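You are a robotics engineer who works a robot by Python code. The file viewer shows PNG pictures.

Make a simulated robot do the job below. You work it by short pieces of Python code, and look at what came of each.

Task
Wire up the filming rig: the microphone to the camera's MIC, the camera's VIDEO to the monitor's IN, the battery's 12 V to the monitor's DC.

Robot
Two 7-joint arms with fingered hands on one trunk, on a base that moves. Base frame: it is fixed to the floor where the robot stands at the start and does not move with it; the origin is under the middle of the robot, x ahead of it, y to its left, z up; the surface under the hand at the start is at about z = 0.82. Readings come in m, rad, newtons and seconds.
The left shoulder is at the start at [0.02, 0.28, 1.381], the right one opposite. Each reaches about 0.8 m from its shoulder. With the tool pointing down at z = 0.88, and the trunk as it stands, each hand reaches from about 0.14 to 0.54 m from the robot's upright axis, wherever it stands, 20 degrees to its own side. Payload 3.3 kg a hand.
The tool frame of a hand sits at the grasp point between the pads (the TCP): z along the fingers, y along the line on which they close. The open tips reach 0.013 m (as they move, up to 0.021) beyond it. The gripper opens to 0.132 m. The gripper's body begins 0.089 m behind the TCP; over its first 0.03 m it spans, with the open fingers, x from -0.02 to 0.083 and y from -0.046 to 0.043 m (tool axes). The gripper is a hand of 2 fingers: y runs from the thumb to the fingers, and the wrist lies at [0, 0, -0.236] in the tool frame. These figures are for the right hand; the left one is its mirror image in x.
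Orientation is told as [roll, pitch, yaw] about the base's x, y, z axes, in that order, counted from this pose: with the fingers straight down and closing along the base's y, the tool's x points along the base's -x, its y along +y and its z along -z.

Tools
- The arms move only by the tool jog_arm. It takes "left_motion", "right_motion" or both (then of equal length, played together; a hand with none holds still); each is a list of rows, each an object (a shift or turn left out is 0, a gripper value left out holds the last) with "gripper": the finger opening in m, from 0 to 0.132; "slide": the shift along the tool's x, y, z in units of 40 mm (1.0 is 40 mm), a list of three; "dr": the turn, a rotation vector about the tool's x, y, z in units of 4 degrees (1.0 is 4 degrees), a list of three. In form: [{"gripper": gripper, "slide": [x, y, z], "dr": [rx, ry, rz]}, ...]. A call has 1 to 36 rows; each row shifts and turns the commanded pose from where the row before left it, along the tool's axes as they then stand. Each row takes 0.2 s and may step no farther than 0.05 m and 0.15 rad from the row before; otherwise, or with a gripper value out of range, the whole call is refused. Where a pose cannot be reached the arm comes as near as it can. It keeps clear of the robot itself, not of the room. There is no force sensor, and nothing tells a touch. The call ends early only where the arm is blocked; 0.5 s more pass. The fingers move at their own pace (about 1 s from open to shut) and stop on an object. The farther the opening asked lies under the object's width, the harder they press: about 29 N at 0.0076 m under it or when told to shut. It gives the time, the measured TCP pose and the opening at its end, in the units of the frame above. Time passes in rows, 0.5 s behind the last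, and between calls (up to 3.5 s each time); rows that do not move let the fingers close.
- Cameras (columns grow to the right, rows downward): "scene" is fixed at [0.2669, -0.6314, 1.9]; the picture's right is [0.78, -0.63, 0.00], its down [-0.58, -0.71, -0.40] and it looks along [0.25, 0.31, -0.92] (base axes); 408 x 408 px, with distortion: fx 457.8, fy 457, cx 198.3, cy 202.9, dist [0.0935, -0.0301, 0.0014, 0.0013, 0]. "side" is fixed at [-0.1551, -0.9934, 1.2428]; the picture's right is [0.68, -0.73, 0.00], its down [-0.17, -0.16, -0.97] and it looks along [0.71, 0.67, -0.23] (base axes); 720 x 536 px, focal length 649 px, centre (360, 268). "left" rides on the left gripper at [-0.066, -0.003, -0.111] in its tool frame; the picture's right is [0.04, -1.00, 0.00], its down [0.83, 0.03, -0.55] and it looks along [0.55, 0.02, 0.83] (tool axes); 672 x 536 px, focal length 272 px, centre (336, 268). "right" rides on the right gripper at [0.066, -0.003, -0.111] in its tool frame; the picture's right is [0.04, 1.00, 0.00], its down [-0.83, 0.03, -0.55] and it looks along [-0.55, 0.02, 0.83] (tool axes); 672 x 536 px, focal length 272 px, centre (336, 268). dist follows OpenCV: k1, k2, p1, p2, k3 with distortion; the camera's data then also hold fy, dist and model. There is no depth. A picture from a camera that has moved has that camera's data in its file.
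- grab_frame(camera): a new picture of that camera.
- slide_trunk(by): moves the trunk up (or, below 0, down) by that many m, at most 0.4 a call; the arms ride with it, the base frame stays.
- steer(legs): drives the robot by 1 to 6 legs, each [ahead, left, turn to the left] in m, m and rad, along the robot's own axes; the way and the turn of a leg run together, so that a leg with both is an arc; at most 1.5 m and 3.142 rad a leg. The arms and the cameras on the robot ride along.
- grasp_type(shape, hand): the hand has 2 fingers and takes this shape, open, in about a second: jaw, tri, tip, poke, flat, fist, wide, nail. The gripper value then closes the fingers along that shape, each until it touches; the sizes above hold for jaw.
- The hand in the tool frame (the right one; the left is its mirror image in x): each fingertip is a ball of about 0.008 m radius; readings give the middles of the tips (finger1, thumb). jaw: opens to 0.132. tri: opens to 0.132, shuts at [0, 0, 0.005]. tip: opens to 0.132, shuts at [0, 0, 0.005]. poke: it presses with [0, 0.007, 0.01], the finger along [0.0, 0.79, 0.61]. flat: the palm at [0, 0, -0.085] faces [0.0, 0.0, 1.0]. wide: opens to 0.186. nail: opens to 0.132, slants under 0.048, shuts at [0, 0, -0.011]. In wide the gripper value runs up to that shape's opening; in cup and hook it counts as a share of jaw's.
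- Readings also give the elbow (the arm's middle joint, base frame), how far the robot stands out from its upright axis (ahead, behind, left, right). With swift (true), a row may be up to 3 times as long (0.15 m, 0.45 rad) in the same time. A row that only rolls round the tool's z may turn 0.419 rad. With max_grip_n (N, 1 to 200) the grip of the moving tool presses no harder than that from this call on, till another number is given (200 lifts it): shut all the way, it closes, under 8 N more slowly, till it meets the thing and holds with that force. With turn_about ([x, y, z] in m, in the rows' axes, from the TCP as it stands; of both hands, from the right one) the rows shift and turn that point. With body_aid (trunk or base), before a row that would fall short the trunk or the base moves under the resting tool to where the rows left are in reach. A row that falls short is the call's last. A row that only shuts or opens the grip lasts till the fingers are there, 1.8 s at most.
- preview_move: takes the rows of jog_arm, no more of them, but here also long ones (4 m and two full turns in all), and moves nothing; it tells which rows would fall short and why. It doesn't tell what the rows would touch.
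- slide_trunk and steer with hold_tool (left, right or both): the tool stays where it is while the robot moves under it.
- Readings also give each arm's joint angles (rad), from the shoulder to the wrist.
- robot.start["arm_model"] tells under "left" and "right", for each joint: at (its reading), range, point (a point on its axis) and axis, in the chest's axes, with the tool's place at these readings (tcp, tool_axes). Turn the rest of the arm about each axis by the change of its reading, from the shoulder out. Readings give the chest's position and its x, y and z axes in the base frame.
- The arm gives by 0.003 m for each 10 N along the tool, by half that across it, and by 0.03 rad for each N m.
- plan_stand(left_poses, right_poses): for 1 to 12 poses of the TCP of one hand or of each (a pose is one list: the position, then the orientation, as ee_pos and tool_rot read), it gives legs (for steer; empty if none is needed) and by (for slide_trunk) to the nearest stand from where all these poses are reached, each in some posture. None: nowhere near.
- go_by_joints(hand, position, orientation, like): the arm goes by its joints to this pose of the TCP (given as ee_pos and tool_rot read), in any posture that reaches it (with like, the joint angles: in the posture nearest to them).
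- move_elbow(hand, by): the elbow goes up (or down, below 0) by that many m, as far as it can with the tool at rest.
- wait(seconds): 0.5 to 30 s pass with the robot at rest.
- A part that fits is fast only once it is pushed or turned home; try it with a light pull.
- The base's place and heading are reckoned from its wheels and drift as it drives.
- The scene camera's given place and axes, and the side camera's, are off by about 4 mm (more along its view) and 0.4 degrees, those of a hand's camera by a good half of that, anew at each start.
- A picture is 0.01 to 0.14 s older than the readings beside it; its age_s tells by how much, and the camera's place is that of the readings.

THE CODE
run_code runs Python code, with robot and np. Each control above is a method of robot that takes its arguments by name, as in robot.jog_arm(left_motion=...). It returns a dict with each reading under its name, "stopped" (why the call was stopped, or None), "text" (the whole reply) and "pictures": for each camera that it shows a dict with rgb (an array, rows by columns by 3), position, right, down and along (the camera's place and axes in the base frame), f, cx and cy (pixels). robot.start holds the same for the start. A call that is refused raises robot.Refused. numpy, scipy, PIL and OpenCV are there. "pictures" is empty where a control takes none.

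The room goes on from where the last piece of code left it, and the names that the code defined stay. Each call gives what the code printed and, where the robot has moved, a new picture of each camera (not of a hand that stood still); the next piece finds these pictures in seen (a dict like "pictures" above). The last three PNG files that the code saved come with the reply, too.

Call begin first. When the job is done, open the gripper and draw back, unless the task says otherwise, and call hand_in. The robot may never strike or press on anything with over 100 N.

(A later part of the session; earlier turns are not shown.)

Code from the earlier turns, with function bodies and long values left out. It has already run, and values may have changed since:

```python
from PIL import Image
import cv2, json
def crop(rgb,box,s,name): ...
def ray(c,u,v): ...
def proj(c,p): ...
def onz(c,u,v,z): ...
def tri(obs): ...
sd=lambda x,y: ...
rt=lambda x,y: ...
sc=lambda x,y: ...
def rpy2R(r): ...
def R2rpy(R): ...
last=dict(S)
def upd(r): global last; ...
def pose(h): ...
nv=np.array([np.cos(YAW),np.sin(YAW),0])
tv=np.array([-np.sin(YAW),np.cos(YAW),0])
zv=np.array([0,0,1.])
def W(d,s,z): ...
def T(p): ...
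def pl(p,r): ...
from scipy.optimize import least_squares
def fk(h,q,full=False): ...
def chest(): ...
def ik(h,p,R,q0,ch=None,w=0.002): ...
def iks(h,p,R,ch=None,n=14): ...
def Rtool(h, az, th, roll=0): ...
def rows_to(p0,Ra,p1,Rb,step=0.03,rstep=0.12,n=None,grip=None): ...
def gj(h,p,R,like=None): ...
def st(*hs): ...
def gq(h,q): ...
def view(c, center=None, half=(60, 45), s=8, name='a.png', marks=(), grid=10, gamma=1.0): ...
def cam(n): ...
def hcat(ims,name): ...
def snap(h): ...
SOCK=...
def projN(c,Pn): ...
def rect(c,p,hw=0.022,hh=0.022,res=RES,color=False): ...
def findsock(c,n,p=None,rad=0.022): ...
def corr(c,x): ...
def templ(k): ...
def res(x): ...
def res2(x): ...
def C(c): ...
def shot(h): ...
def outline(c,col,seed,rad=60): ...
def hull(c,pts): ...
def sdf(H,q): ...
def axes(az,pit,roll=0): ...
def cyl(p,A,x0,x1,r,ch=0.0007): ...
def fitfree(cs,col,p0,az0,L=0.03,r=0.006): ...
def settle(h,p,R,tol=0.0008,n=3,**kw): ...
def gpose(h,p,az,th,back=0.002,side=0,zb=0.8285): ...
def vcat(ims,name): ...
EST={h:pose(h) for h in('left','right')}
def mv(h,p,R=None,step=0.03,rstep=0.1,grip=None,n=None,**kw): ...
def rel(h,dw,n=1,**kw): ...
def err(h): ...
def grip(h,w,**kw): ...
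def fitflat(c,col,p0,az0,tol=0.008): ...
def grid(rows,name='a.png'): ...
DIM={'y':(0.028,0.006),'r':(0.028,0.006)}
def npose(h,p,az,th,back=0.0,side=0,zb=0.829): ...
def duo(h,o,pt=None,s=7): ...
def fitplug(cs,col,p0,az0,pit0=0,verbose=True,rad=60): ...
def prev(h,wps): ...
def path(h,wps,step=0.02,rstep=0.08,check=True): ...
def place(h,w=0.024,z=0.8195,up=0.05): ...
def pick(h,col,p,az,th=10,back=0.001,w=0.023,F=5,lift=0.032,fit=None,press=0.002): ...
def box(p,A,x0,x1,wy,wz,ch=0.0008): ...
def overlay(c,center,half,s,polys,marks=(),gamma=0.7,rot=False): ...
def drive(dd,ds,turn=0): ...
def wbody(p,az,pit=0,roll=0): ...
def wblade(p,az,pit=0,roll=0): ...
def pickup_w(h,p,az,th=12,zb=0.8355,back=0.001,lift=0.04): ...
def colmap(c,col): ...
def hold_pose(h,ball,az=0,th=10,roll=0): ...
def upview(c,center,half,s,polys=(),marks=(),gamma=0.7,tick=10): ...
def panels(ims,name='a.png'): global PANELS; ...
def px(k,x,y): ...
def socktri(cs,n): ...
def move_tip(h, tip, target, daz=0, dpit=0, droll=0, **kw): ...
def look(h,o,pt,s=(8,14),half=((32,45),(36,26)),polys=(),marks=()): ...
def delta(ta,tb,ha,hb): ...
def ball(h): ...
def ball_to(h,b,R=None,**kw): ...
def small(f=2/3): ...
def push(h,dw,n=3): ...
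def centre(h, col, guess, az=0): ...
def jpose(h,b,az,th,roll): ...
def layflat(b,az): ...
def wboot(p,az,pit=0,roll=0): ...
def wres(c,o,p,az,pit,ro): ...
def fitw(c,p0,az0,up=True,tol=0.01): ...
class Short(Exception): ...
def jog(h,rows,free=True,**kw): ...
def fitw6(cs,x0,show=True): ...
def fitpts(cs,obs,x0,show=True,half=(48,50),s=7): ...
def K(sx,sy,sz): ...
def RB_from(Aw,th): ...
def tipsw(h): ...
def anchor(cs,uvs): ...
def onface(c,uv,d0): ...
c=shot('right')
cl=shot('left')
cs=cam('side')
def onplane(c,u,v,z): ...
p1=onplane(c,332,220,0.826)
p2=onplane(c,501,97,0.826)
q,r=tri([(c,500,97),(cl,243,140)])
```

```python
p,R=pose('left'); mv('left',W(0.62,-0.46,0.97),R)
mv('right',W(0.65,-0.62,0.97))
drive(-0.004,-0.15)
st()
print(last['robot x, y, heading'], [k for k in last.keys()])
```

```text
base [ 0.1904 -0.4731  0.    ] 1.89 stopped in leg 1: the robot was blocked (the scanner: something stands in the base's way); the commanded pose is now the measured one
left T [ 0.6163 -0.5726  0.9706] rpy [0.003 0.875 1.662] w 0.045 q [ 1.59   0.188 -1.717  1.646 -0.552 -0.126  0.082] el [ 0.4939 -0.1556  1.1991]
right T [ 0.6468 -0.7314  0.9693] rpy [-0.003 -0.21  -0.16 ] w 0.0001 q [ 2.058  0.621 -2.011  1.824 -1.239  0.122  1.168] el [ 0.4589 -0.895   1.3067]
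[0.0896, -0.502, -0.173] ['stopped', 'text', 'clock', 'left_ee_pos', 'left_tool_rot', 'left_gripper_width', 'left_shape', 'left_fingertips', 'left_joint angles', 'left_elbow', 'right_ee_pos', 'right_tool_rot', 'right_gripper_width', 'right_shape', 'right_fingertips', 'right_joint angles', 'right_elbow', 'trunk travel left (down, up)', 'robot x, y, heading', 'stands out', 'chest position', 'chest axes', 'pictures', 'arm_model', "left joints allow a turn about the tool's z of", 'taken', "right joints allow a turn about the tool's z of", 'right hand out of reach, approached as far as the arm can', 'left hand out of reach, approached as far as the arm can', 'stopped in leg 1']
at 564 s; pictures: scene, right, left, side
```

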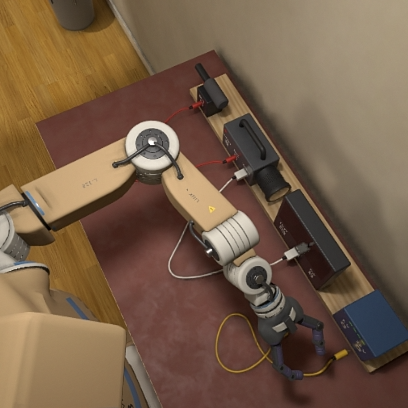

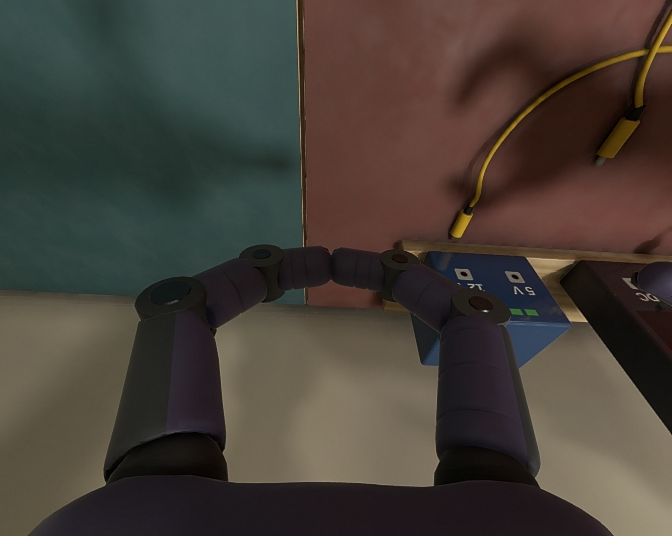

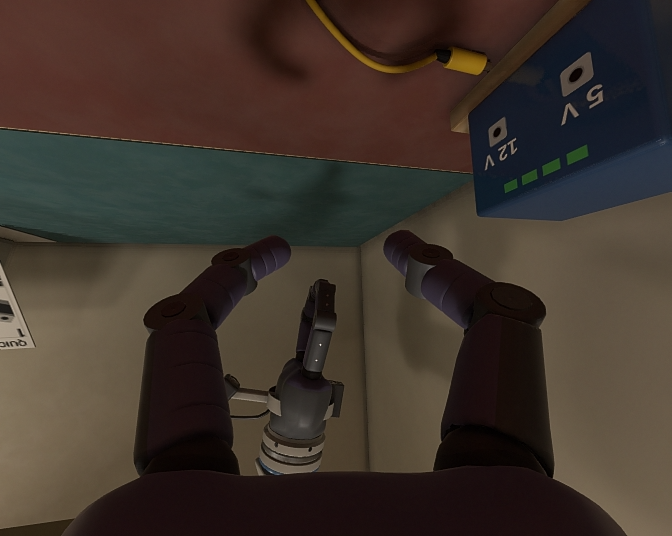

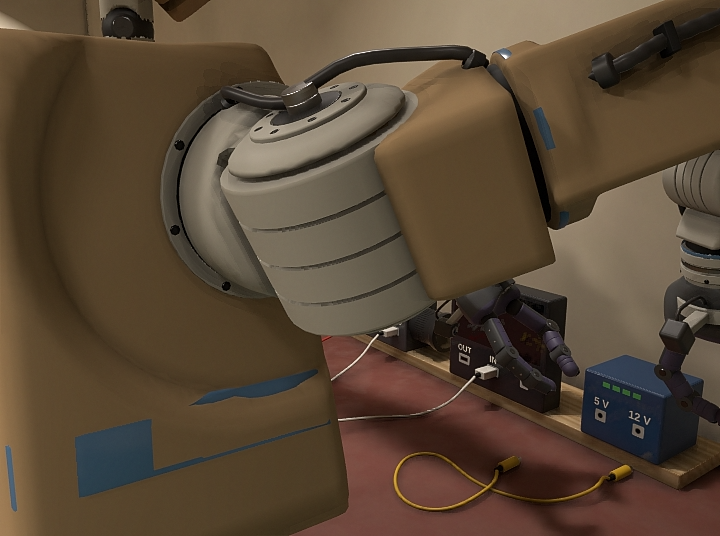

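```python
print(last['stopped in leg 1'], last['stands out'])
a=shot('right'); b=shot('left')
for n in ['v12','v5']: 
    print(n,T(SOCK[n])); socktri([a,b],n)
p1=onplane(a,461,224,0.826); y1,az1=fitflat(a,'y',p1,0.0,0.02)
p2=onplane(a,618,138,0.826); y2,az2=fitflat(a,'y',p2,0.0,0.02)
print('left'); 
prev('left',[jpose('left',W(0.63,-0.58,0.90),0,35,-45),jpose('left',W(0.727,-0.60,0.8755),0,35,-45)])
print('right')
prev('right',[hold_pose('right',W(0.729,-0.60,0.90),0,10,0),hold_pose('right',W(0.729,-0.60,0.83),0,10,0),hold_pose('right',W(0.68,-0.60,0.90),0,10,0),hold_pose('right',W(0.645,-0.58,0.90),0,10,45)])
print(T(Rtool('left',0,35,-45)[:,2]),T(Rtool('right',0,10,45)[:,2]))
```

```text
the robot was blocked (the scanner: something stands in the base's way); the commanded pose is now the measured one [0.483, 0.312, 0.362, 0.501]
v12 [ 0.7429 -0.6069  0.8755]
scores [0.96, 0.95]
socket [ 0.746  -0.598   0.8756] [array([0.1, 1.2]), array([-1.2, -1.2])]
v5 [ 0.7416 -0.5551  0.876 ]
scores [0.96, 0.94]
socket [ 0.7452 -0.5458  0.8756] [array([0.2, 1.3]), array([-1.7, -1.7])]
flat [ 0.7213 -0.596   0.826 ] az -1.4 med 0.52
flat [ 0.6251 -0.5044  0.826 ] az -1.1 med 0.66
left
every row is in reach
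left fingertips at the last pose, as now bent (base frame): [[0.585, -0.756, 0.897], [0.594, -0.714, 0.853]]
right
every row is in reach
right fingertips at the last pose, as now bent (base frame): [[0.514, -0.696, 0.901], [0.512, -0.706, 0.893]]
[ 0.5736 -0.5792 -0.5792] [ 0.1736  0.6964 -0.6964]
at 564 s; pictures: scene, side
```

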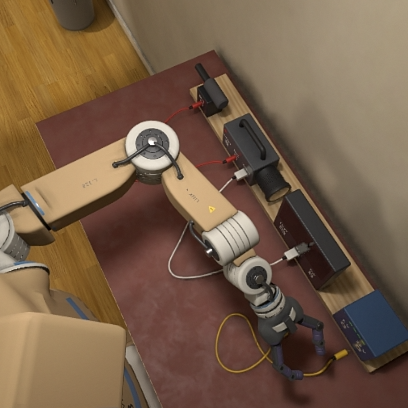

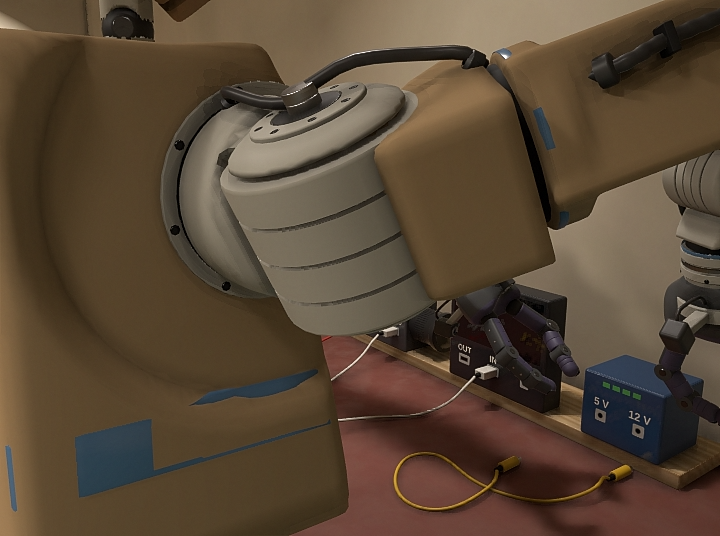

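```python
SOCK['v12']=W(0.746,-0.598,0.8756); SOCK['v5']=W(0.7452,-0.5458,0.8756); SOCK['DC']=W(0.743,-0.425,0.8753)
HB=W(0.63,-0.585,0.88)
pB,RB=jpose('left',HB,0,35,-45)
mv('left',pB-0.14*RB[:,2],RB,grip=0.028)
g,R=npose('right',y1,az1,10,back=-0.006)
mv('right',g+[0,0,0.08]-0.02*nv,R,grip=0.023)
mv('right',g+[0,0,0.035]-0.005*nv,R)
upd(robot.wait(seconds=0.6)); st()
c=shot('right'); y1,az1=fitflat(c,'y',y1,az1)
view(c,y1,half=(70,70),s=5,gamma=0.7)
```

```text
left T [ 0.5472 -0.5006  0.9627] rpy [ 0.88   0.414 -2.888] w 0.0292 q [ 1.407  0.241 -1.583  2.265 -1.063 -1.019  1.894] el [ 0.4907 -0.1408  1.149 ]
right T [ 0.7261 -0.5957  0.8527] rpy [-0.003 -0.18  -0.227] w 0.0208 q [ 1.672 -0.005 -2.094  0.942 -1.089  0.202  1.08 ] el [ 0.515  -0.7188  1.2124]
flat [ 0.7197 -0.5953  0.826 ] az -0.4 med 0.65
at 570 s; pictures: scene, right, left, side, a.png
```

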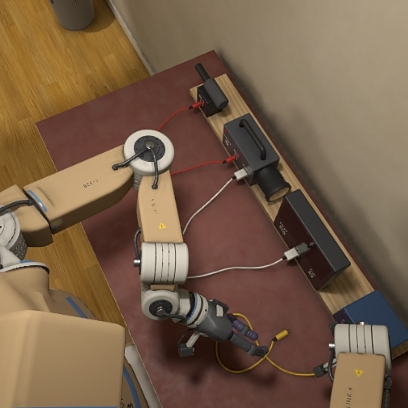

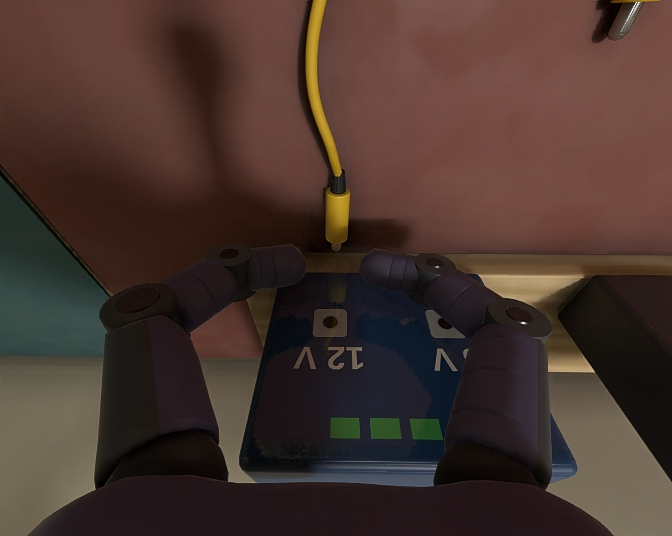

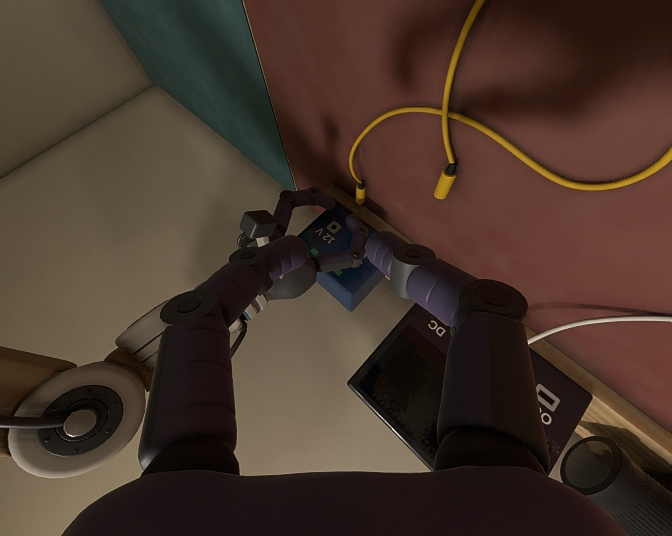

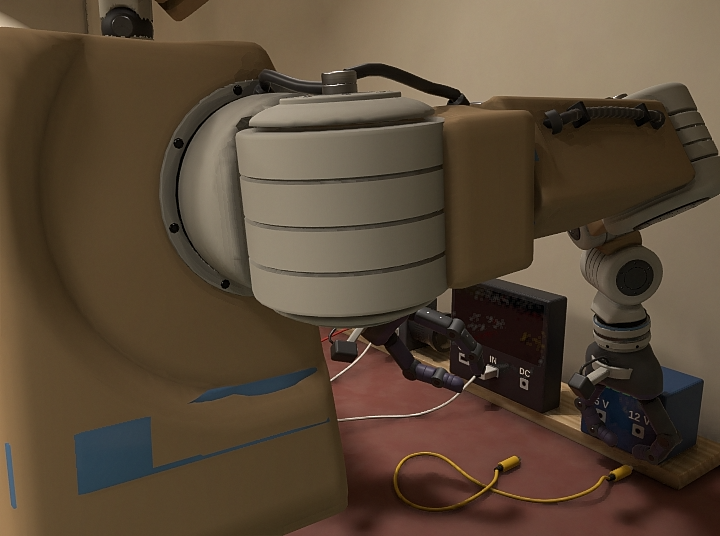

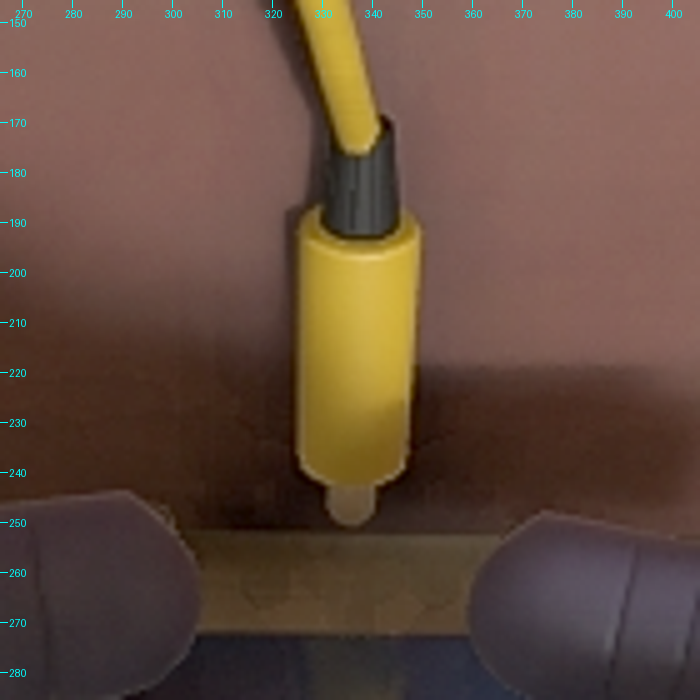

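```python
h='right'
g,R=npose(h,y1,az1,10,back=-0.006)
mv(h,g+[0,0,0.006],R,step=0.01); mv(h,g+[0,0,0.004],R)
c=shot(h); centre(h,'y',None)
mv(h,g+[0,0,-0.002],R,step=0.003,free=False); print('err',err(h))
grip(h,0.0,max_grip_n=5); a=shot(h)
rel(h,np.array([0,0,0.016])-0.002*nv,n=3); print('lifted',last[h+'_gripper_width']); b=shot(h)
grid([[view(k,(334,255),half=(50,55),s=4,gamma=0.7,name=None) for k in (c,a,b)]])
```

```text
plug at u 333.5 width 26 offset 0.0004
err [-0.0012  0.0004  0.0007]
width 0.0097 [ 0.0002  0.0123 -0.011  -0.0011 -0.0129 -0.0118]
lifted 0.0086
at 575 s; pictures: scene, right, side, a.png
```

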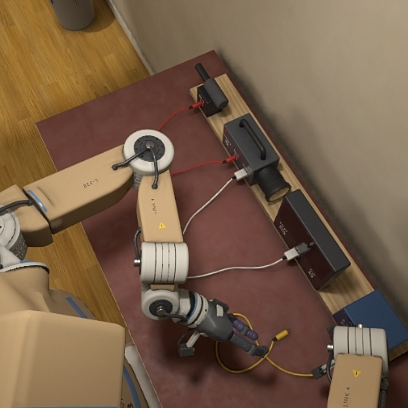

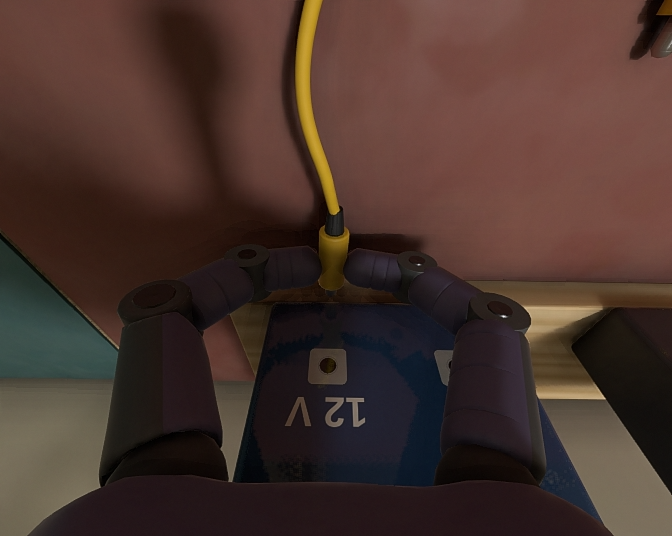

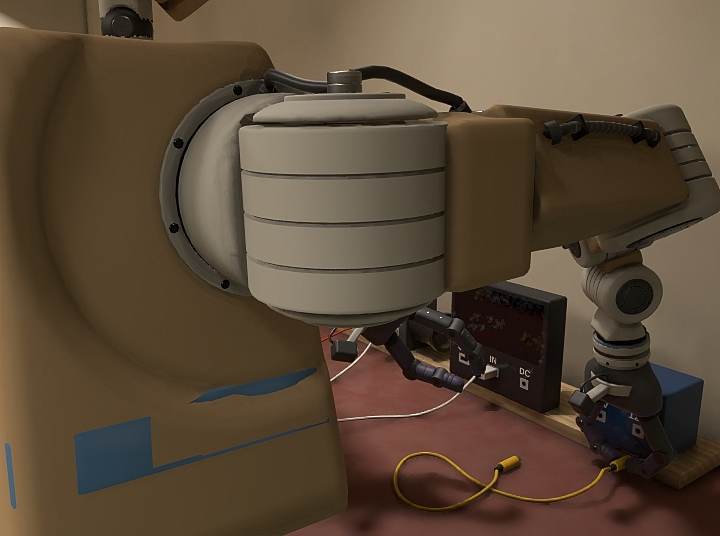

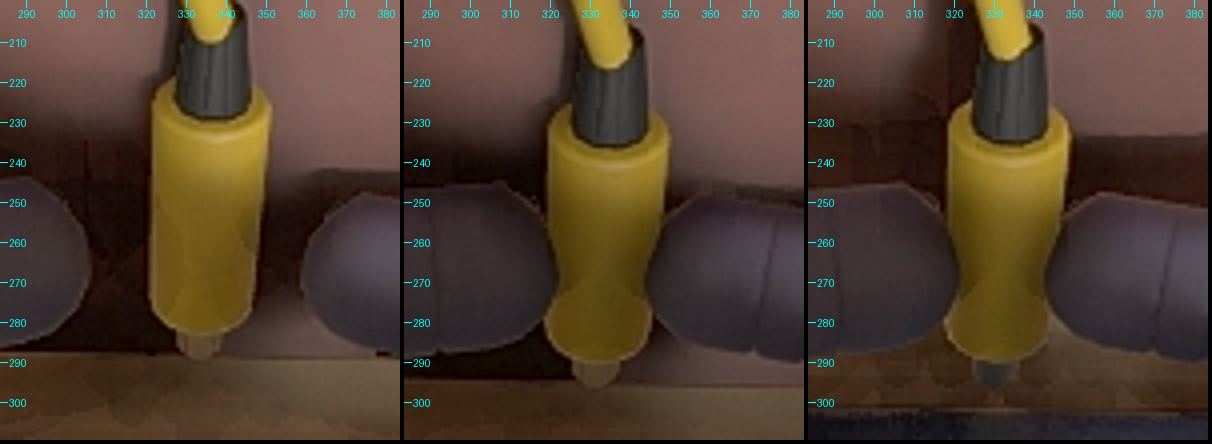

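```python
h='right'
b0=ball(h); print(T(b0))
ok=path(h,[hold_pose(h,W(0.70,-0.597,0.858),0,10,0),hold_pose(h,W(0.685,-0.60,0.868),0,10,45)],step=0.012,rstep=0.08)
if ok:
    bA=ball(h); RA=pose(h)[1]
    ax0=bA+0.0045*axes(0,0,np.radians(45))@np.array([0,0,-1.])   # plug axis under the balls
    print(T(bA),T(ax0))
    pB,RB=jpose('left',ax0-0.014*nv,0,35,-45)
    mv('left',pB-0.045*RB[:,2],RB)
    a=shot('right'); b=shot('left'); print(last['right_gripper_width'])
    grid([[view(a,(334,255),half=(50,55),s=5,gamma=0.7,name=None),view(b,ax0,half=(55,55),s=5,gamma=0.6,name=None)]])
```

```text
[ 0.723  -0.5963  0.8442]
[ 0.7008 -0.5966  0.8457] 0.0089
[ 0.6864 -0.5925  0.86  ] 0.0089
[ 0.6844 -0.6003  0.8679] [ 0.6844 -0.5971  0.8647]
0.0089
at 581 s; pictures: scene, right, left, side, a.png
```

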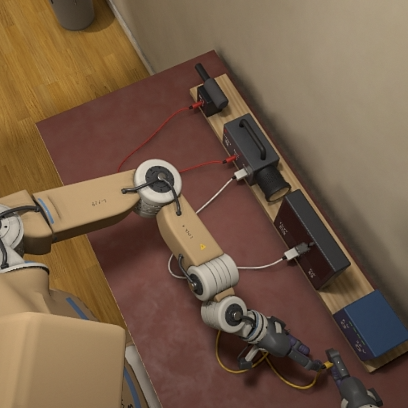

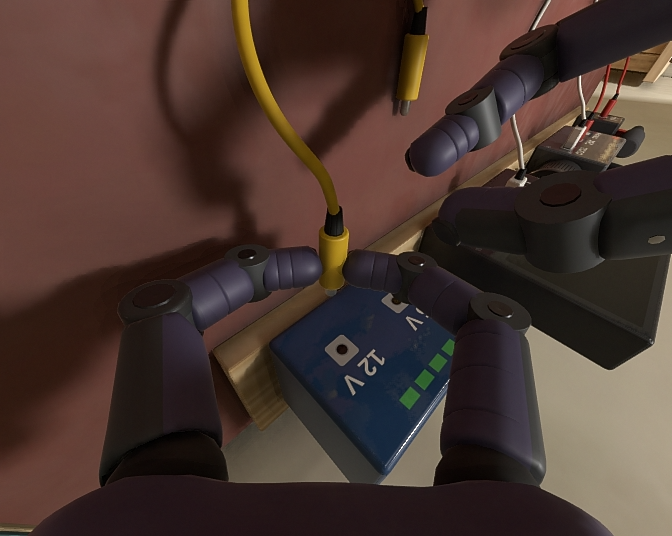

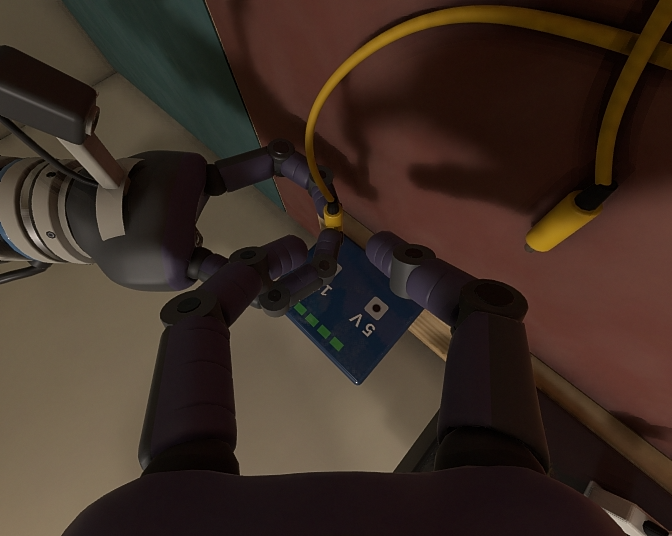

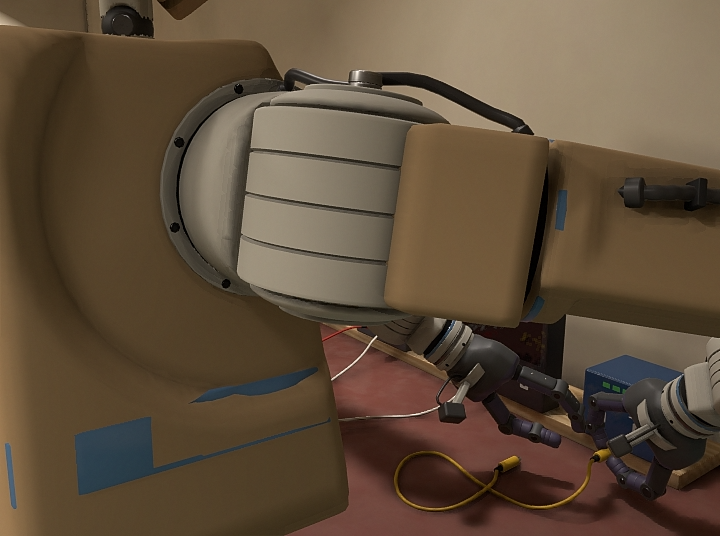

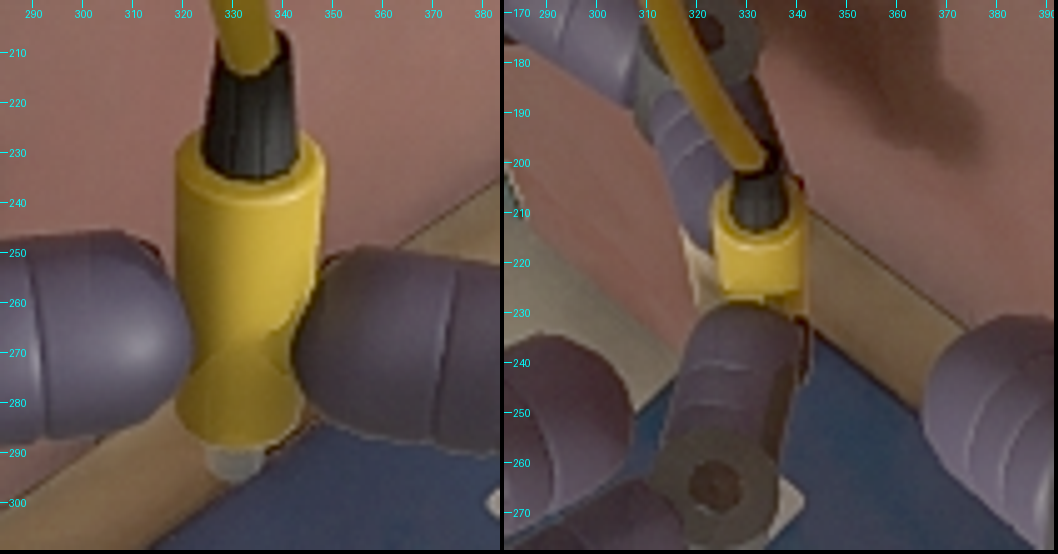

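```python
rear,r=tri([(a,333.5,231.0),(b,332.3,209.0)]); print(T(rear),r)
front=None
# where the left fingertips really are in both pictures
for t in tipsw('left'): print(T(t),proj(a,t),proj(b,t))
for t in tipsw('right'): print(T(t),proj(a,t),proj(b,t))
print(last['left_fingertips'])
G=rear+0.0065*nv
pB,RB=jpose('left',G,0,35,-45)
mv('left',pB-0.015*RB[:,2],RB,step=0.01)
a=shot('right'); b=shot('left'); print(last['right_gripper_width'],err('left'))
grid([[view(a,(345,235),half=(70,65),s=4,gamma=0.7,name=None,marks=tipsw('left')+[G]),view(b,G,half=(65,65),s=4,gamma=0.6,name=None,marks=tipsw('left')+[G])]])
```

```text
[ 0.6676 -0.5996  0.8648] [array([2.3, 2.1]), array([ 0.7, -1.9])]
[ 0.6447 -0.5865  0.9055] [469.9344 214.6789] [293.173 248.32 ]
[ 0.6457 -0.5547  0.8745] [432.599  157.5977] [383.5742 246.1135]
[ 0.6839 -0.5921  0.8756] [363.9667 268.1008] [331.0715 238.121 ]
[ 0.6853 -0.6097  0.8594] [308.5017 269.8707] [328.9371 208.4508]
[[-0.0005, 0.0219, 0.0048], [0.0004, -0.0225, 0.0051]]
0.0089 [-0.      0.0005  0.001 ]
at 583 s; pictures: scene, left, side, a.png
```

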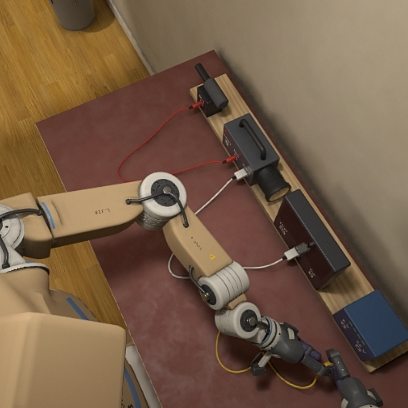

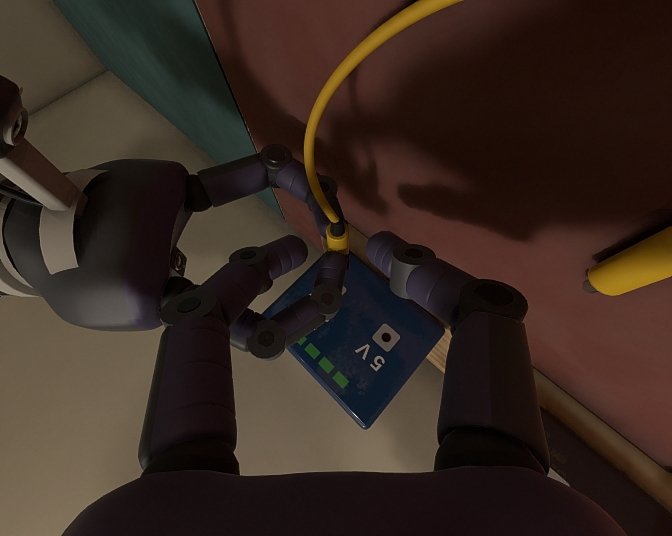

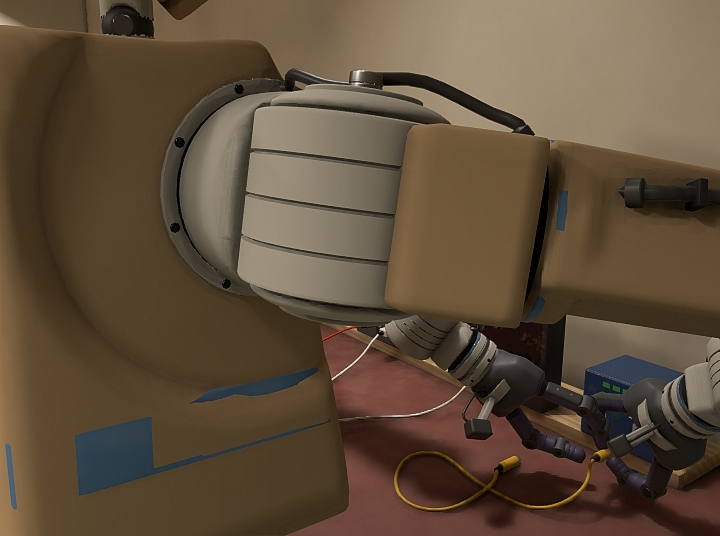

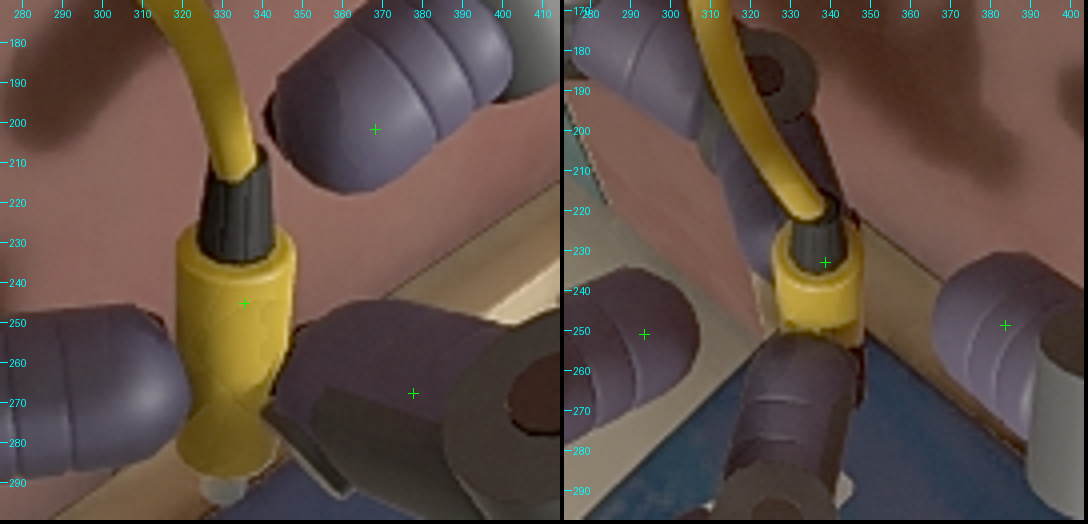

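```python
mv('left',pB-0.004*RB[:,2]-0.0005*(-RB[:,1]),RB,step=0.006)
a=shot('right'); b=shot('left'); print(last['right_gripper_width'],err('left'))
grid([[view(a,(335,245),half=(60,65),s=5,gamma=0.7,name=None,marks=tipsw('left')+[G]),view(b,G,half=(60,65),s=5,gamma=0.6,name=None,marks=tipsw('left')+[G])]])
```

```text
0.0089 [-0.0006  0.0002 -0.0002]
at 584 s; pictures: scene, left, side, a.png
```

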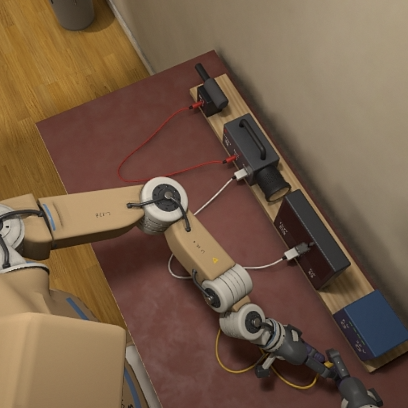

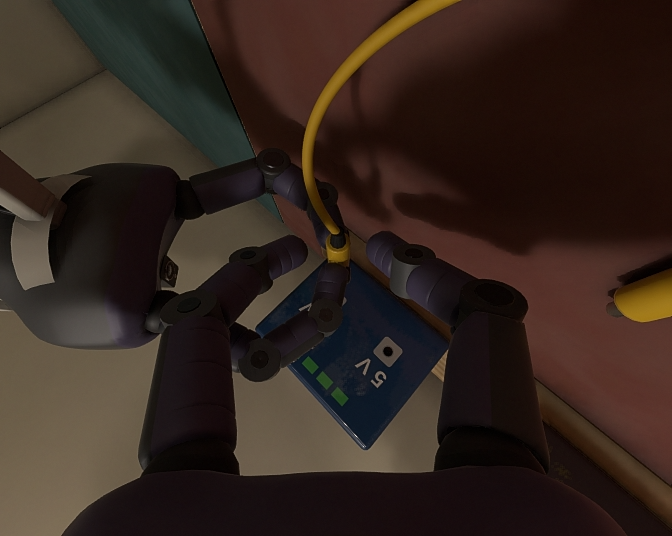

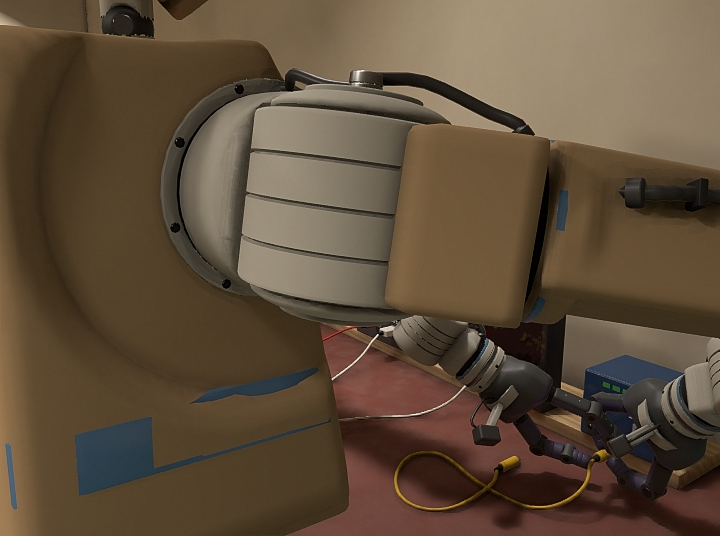

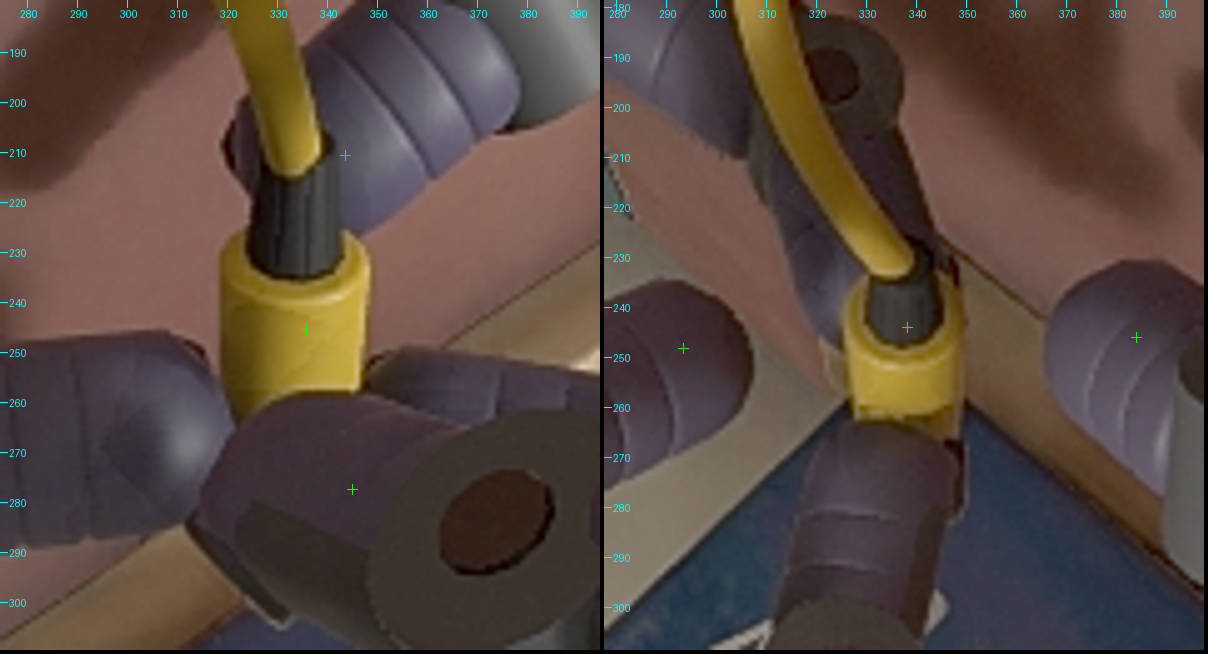

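```python
mv('left',pB-0.002*RB[:,2]+0.0006*nv,RB,step=0.006)
upd(robot.wait(seconds=0.5))
a0=shot('right'); b0=shot('left')
grip('left',0.0,max_grip_n=6)
a=shot('right'); b=shot('left'); print(last['right_gripper_width'],last['left_gripper_width'],err('left'))
grid([[view(k,(335,245),half=(55,55),s=4,gamma=0.7,name=None) for k in (a0,b0)],[view(k,(335,245),half=(55,55),s=4,gamma=0.7,name=None) for k in (a,b)]])
```

```text
width 0.0099 [ 0.0005  0.0124  0.0039  0.     -0.0106  0.0041]
0.009 0.0099 [ 0.0008  0.0001 -0.0007]
at 587 s; pictures: scene, left, side, a.png
```

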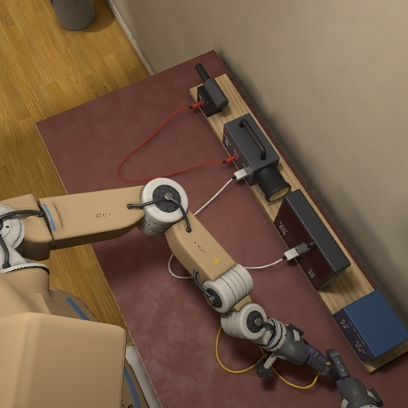

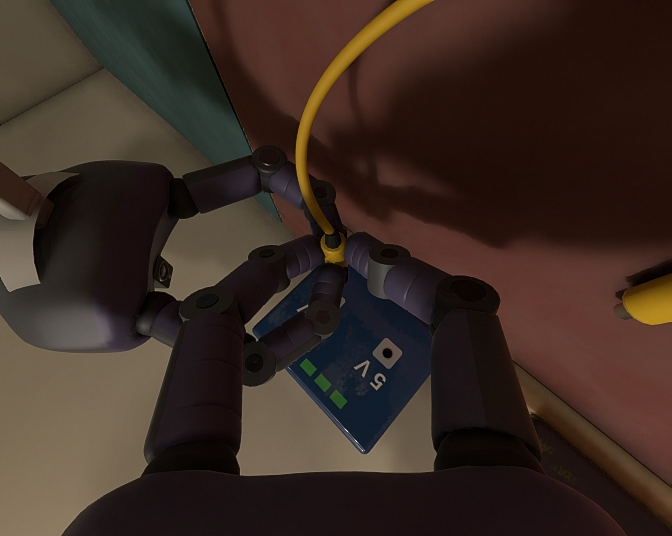

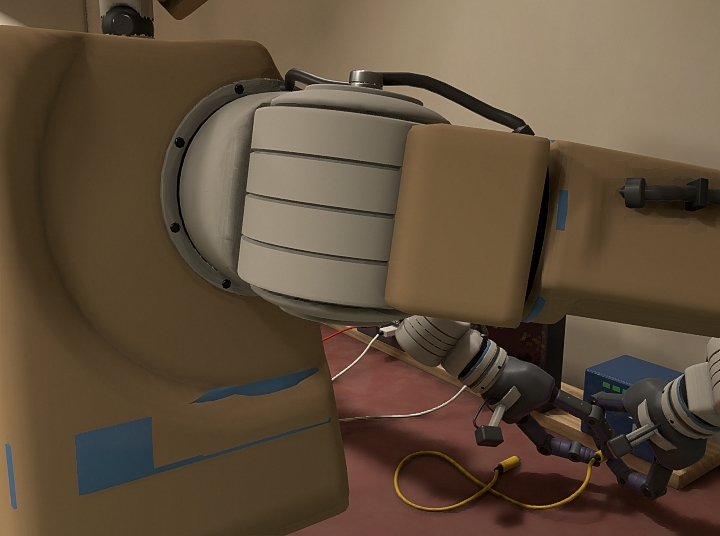

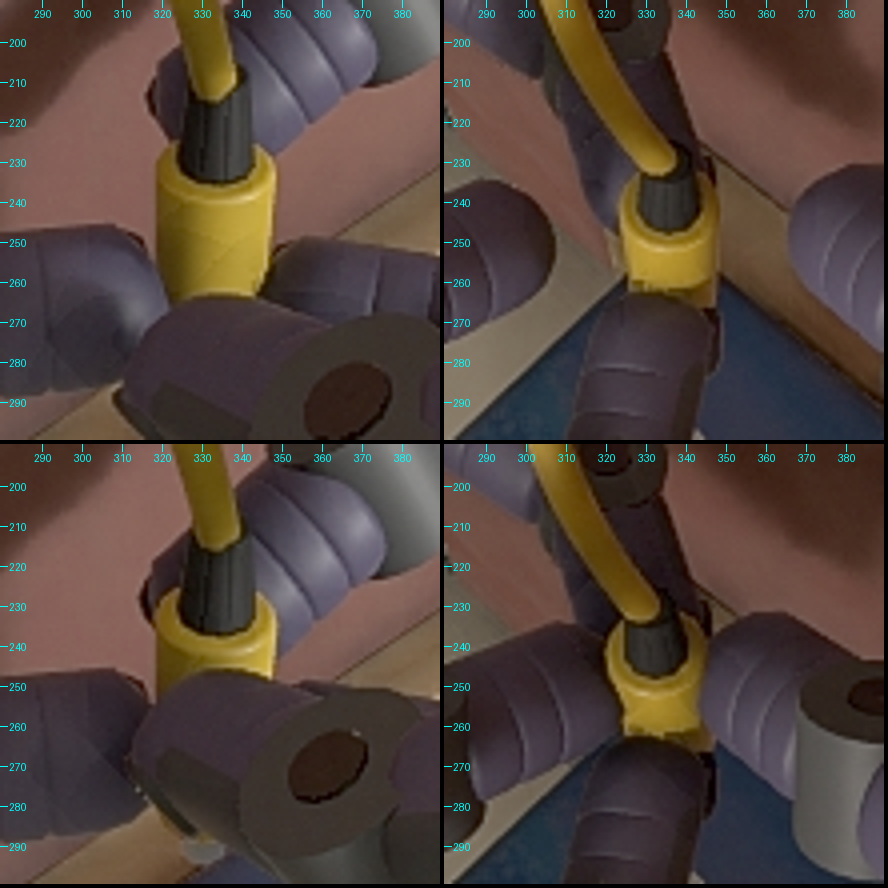

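```python
grip('left',0.0,max_grip_n=12)
grip('right',0.026)
a0=shot('right'); b0=shot('left')
av=axes(0,0,np.radians(45))@np.array([0,0,1.])
rel('right',0.009*nv+0.002*av,n=2)
rel('right',0.004*nv+0.05*av,n=5)
a=shot('right'); b=shot('left'); print(last['right_gripper_width'],last['left_gripper_width'],err('left'))
grid([[view(k,(335,245),half=(55,55),s=4,gamma=0.7,name=None) for k in (a0,b0)],[view(a,(335,195),half=(55,55),s=4,gamma=0.7,name=None),view(b,(335,245),half=(55,55),s=4,gamma=0.7,name=None)]])
```

```text
width 0.0093 [ 0.0004  0.0121  0.0037  0.     -0.0096  0.0038]
width 0.0257 [ 0.0003  0.0211 -0.0109 -0.0003 -0.0217 -0.0107]
0.0256 0.009 [ 0.0006 -0.0001 -0.0005]
at 591 s; pictures: scene, right, side, a.png
```

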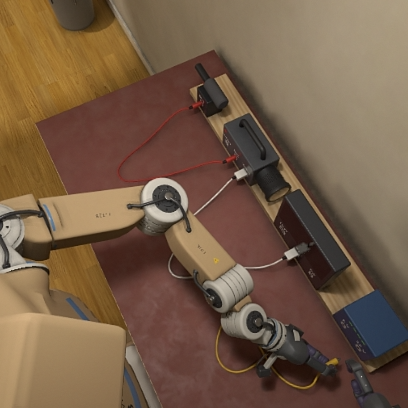

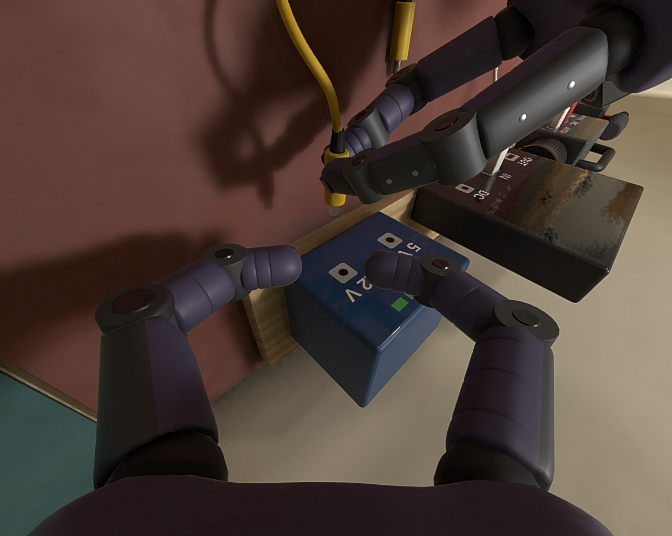

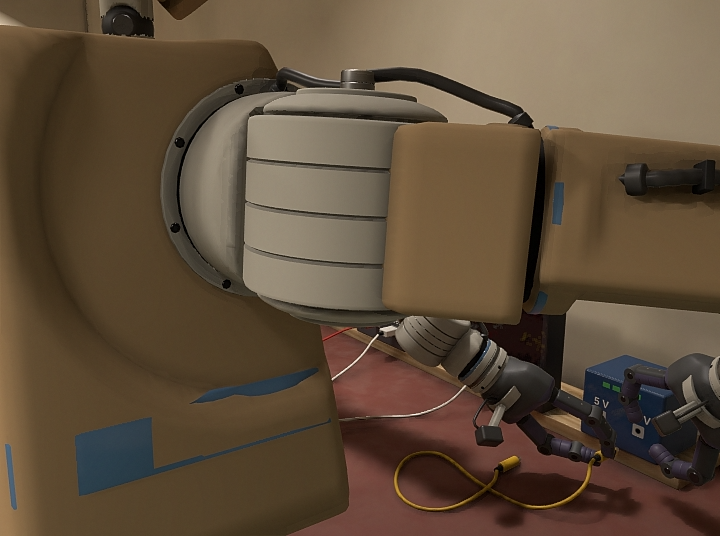

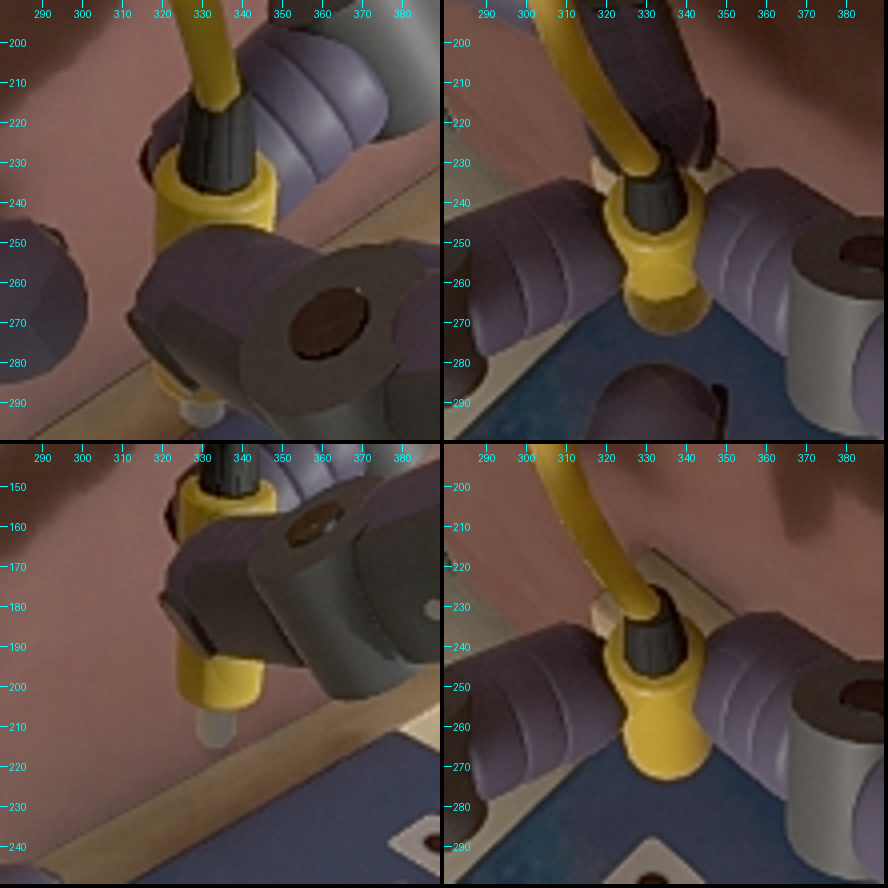

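```python
def ray(c,u,v):
    r=np.array(c['along'])+np.array(c['right'])*(u-c['cx'])/c['f']+np.array(c['down'])*(v-c['cy'])/c['f']; return r/np.linalg.norm(r)
def jball(h):
    p,R=pose(h); return p+0.004*R[:,2]
def fitair(cs,p0,az0=0,pit0=0,col='y'):
    L,r=DIM[col]; os=[]
    for c in cs:
        # outline points of all yellow bits near the body
        m=colmap(c,col); H=hull(c,cyl(p0,axes(az0,pit0),-L/2,L/2,r)); up=4
        u0,v0=(H.min(0)-8).astype(int); u1,v1=(H.max(0)+8).astype(int)
        big=(cv2.resize(m[v0:v1,u0:u1],None,fx=up,fy=up,interpolation=cv2.INTER_LINEAR)>0).astype(np.uint8)
        pts=np.concatenate([k[::3,0] for k in cv2.findContours(big,cv2.RETR_EXTERNAL,cv2.CHAIN_APPROX_NONE)[0]]).astype(float)
        os.append((pts+0.5)/up-0.5+[u0,v0])
    def f(x): return np.concatenate([sdf(hull(c,cyl(x[:3],axes(x[3],x[4]),-L/2,L/2,r)),o) for c,o in zip(cs,os)])
    x=np.r_[p0,az0,pit0]
    for sc in (2,1,.5):
        s=least_squares(f,x,loss='cauchy',f_scale=sc,x_scale=[.001]*3+[.03]*2,diff_step=None,jac=lambda x:np.array([(f(x+e)-f(x-e))/(2*e.sum()) for e in np.diag([5e-5]*3+[2e-3]*2)]).T); x=s.x
    print('air',T(x[:3]),'az,pit',np.degrees(x[3:]).round(1),'med',np.median(abs(s.fun)).round(2))
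    return x[:3],x[3],x[4]
def plugpolys(p,az,pit): A=axes(az,pit); return [cyl(p,A,-0.014,0.014,0.006),cyl(p,A,0.014,0.0235,0.00275)]
pc,az,pit=fitair([a,b],jball('left')+0.005*nv)
print(T(pc-jball('left')))
P=plugpolys(pc,az,pit)
panels([upview(a,pc,(30,45),9,P),upview(b,pc,(30,45),9,P)])
so=socktri([a,b],'v12')
```

```text
air [ 0.6801 -0.602   0.8657] az,pit [ 2.1 -1.1] med 2.65
[ 0.006  -0.0042  0.0001]
scores [0.97, 0.97]
Traceback (most recent call last):
  File "code113", line 25, in <module>
    so=socktri([a,b],'v12')
  File "code47", line 27, in socktri
    p,r=tri([(k,*f[0]) for k,f in zip(cs,fs)]); print('socket',T(p),r); return p
        ~~~^^^^^^^^^^^^^^^^^^^^^^^^^^^^^^^^^^^
  File "code2", line 23, in tri
    o,d=ray(c,u,v); M=np.eye(3)-np.outer(d,d); A+=M; b+=M@o
    ^^^
ValueError: too many values to unpack (expected 2)
at 591 s; pictures: a.png
```

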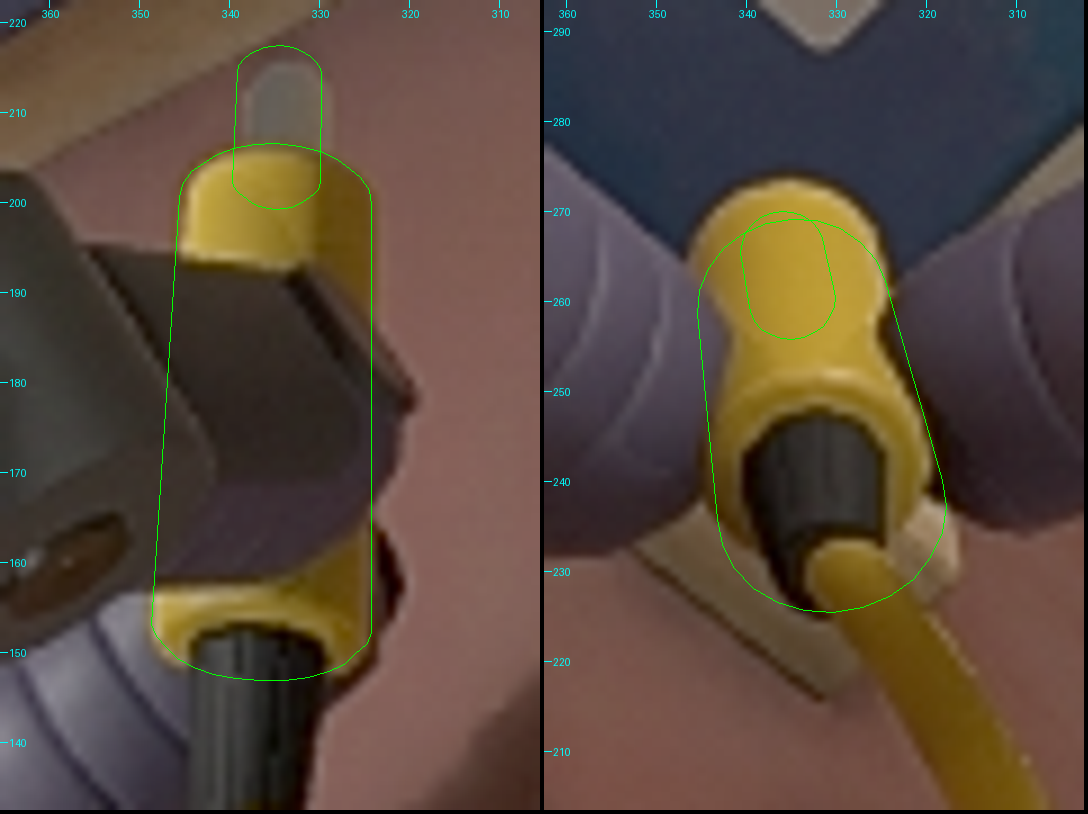

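```python
def ray(c,u,v):
    if c.get('dist') is not None and np.any(c.get('dist')):
        K=np.array([[c['f'],0,c['cx']],[0,c.get('fy',c['f']),c['cy']],[0,0,1.]]); x,y=cv2.undistortPoints(np.array([[[u,v]]],float),K,np.array(c['dist'],float))[0,0]
    else: x,y=(u-c['cx'])/c['f'],(v-c['cy'])/c['f']
    r=np.array(c['along'])+np.array(c['right'])*x+np.array(c['down'])*y
    return np.array(c['position']),r/np.linalg.norm(r)
def axisdir(*obs):
    N=[np.cross(ray(c,*p)[1],ray(c,*q)[1]) for c,p,q in obs]; N=np.array([n/np.linalg.norm(n) for n in N])
    d=np.linalg.svd(N)[2][-1]; d=d*np.sign(d@nv); t=T(d); az=np.degrees(np.arctan2(t[1],t[0])); pit=np.degrees(np.arcsin(t[2])); print('az',az.round(1),'pit',pit.round(1)); return az,pit
axisdir((a,(336.2,153),(333.6,211)),(b,(331.7,241.5),(335.3,262.5)))
so=socktri([a,b],'v12')
for k in (a,b):
    print(T(findsock(k,'v12')[2]),T(findsock(k,'v5')[2]))
# single-camera fits
for k in (a,b): fitair([k],pc,np.radians(2),np.radians(-1))
print(T(jball('left')))
```

```text
az 1.2 pit -1.3
scores [0.97, 0.97]
socket [ 0.7463 -0.598   0.8745] [array([1.9, 0.8]), array([ 0.5, -1.9])]
[ 0.746  -0.5986  0.8732] [ 0.7452 -0.546   0.873 ]
[ 0.746  -0.5972  0.8758] [ 0.7452 -0.545   0.8758]
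air [ 0.6845 -0.5963  0.8598] az,pit [-14.3  14.7] med 0.76
air [ 0.6966 -0.6087  0.8608] az,pit [30.7 17.5] med 1.87
[ 0.6742 -0.5978  0.8656]
at 591 s; pictures: none, as the robot has not moved
```

```python
n2=np.cos(np.radians(1.1))*nv+np.sin(np.radians(1.1))*tv; t2=np.cross(zv,n2)
p,R=EST['right']; mv('right',p+0.012*av+0.008*zv+0.008*nv,R,grip=0.05)
RL=pose('left')[1]
tip=jball('left')+0.0012*RL[:,1]+0.0295*axes(np.radians(1.2),np.radians(-1.3))[:,0]
move_tip('left',tip,so-0.012*n2,dpit=1.2,step=0.008)
upd(robot.wait(seconds=0.7))
a=shot('right'); b=shot('left'); cs=cam('side'); print(last['left_gripper_width'],err('left'))
panels([upview(a,so-0.012*nv,(30,40),10,gamma=0.6),upview(b,so-0.012*nv,(30,40),10,gamma=0.6)])
view(cs,so-0.02*nv,half=(45,30),s=10,gamma=0.7,name='b.png')
```

```text
0.009 [ 0.0002 -0.      0.0001]
at 593 s; pictures: scene, right, left, side, a.png, b.png
```

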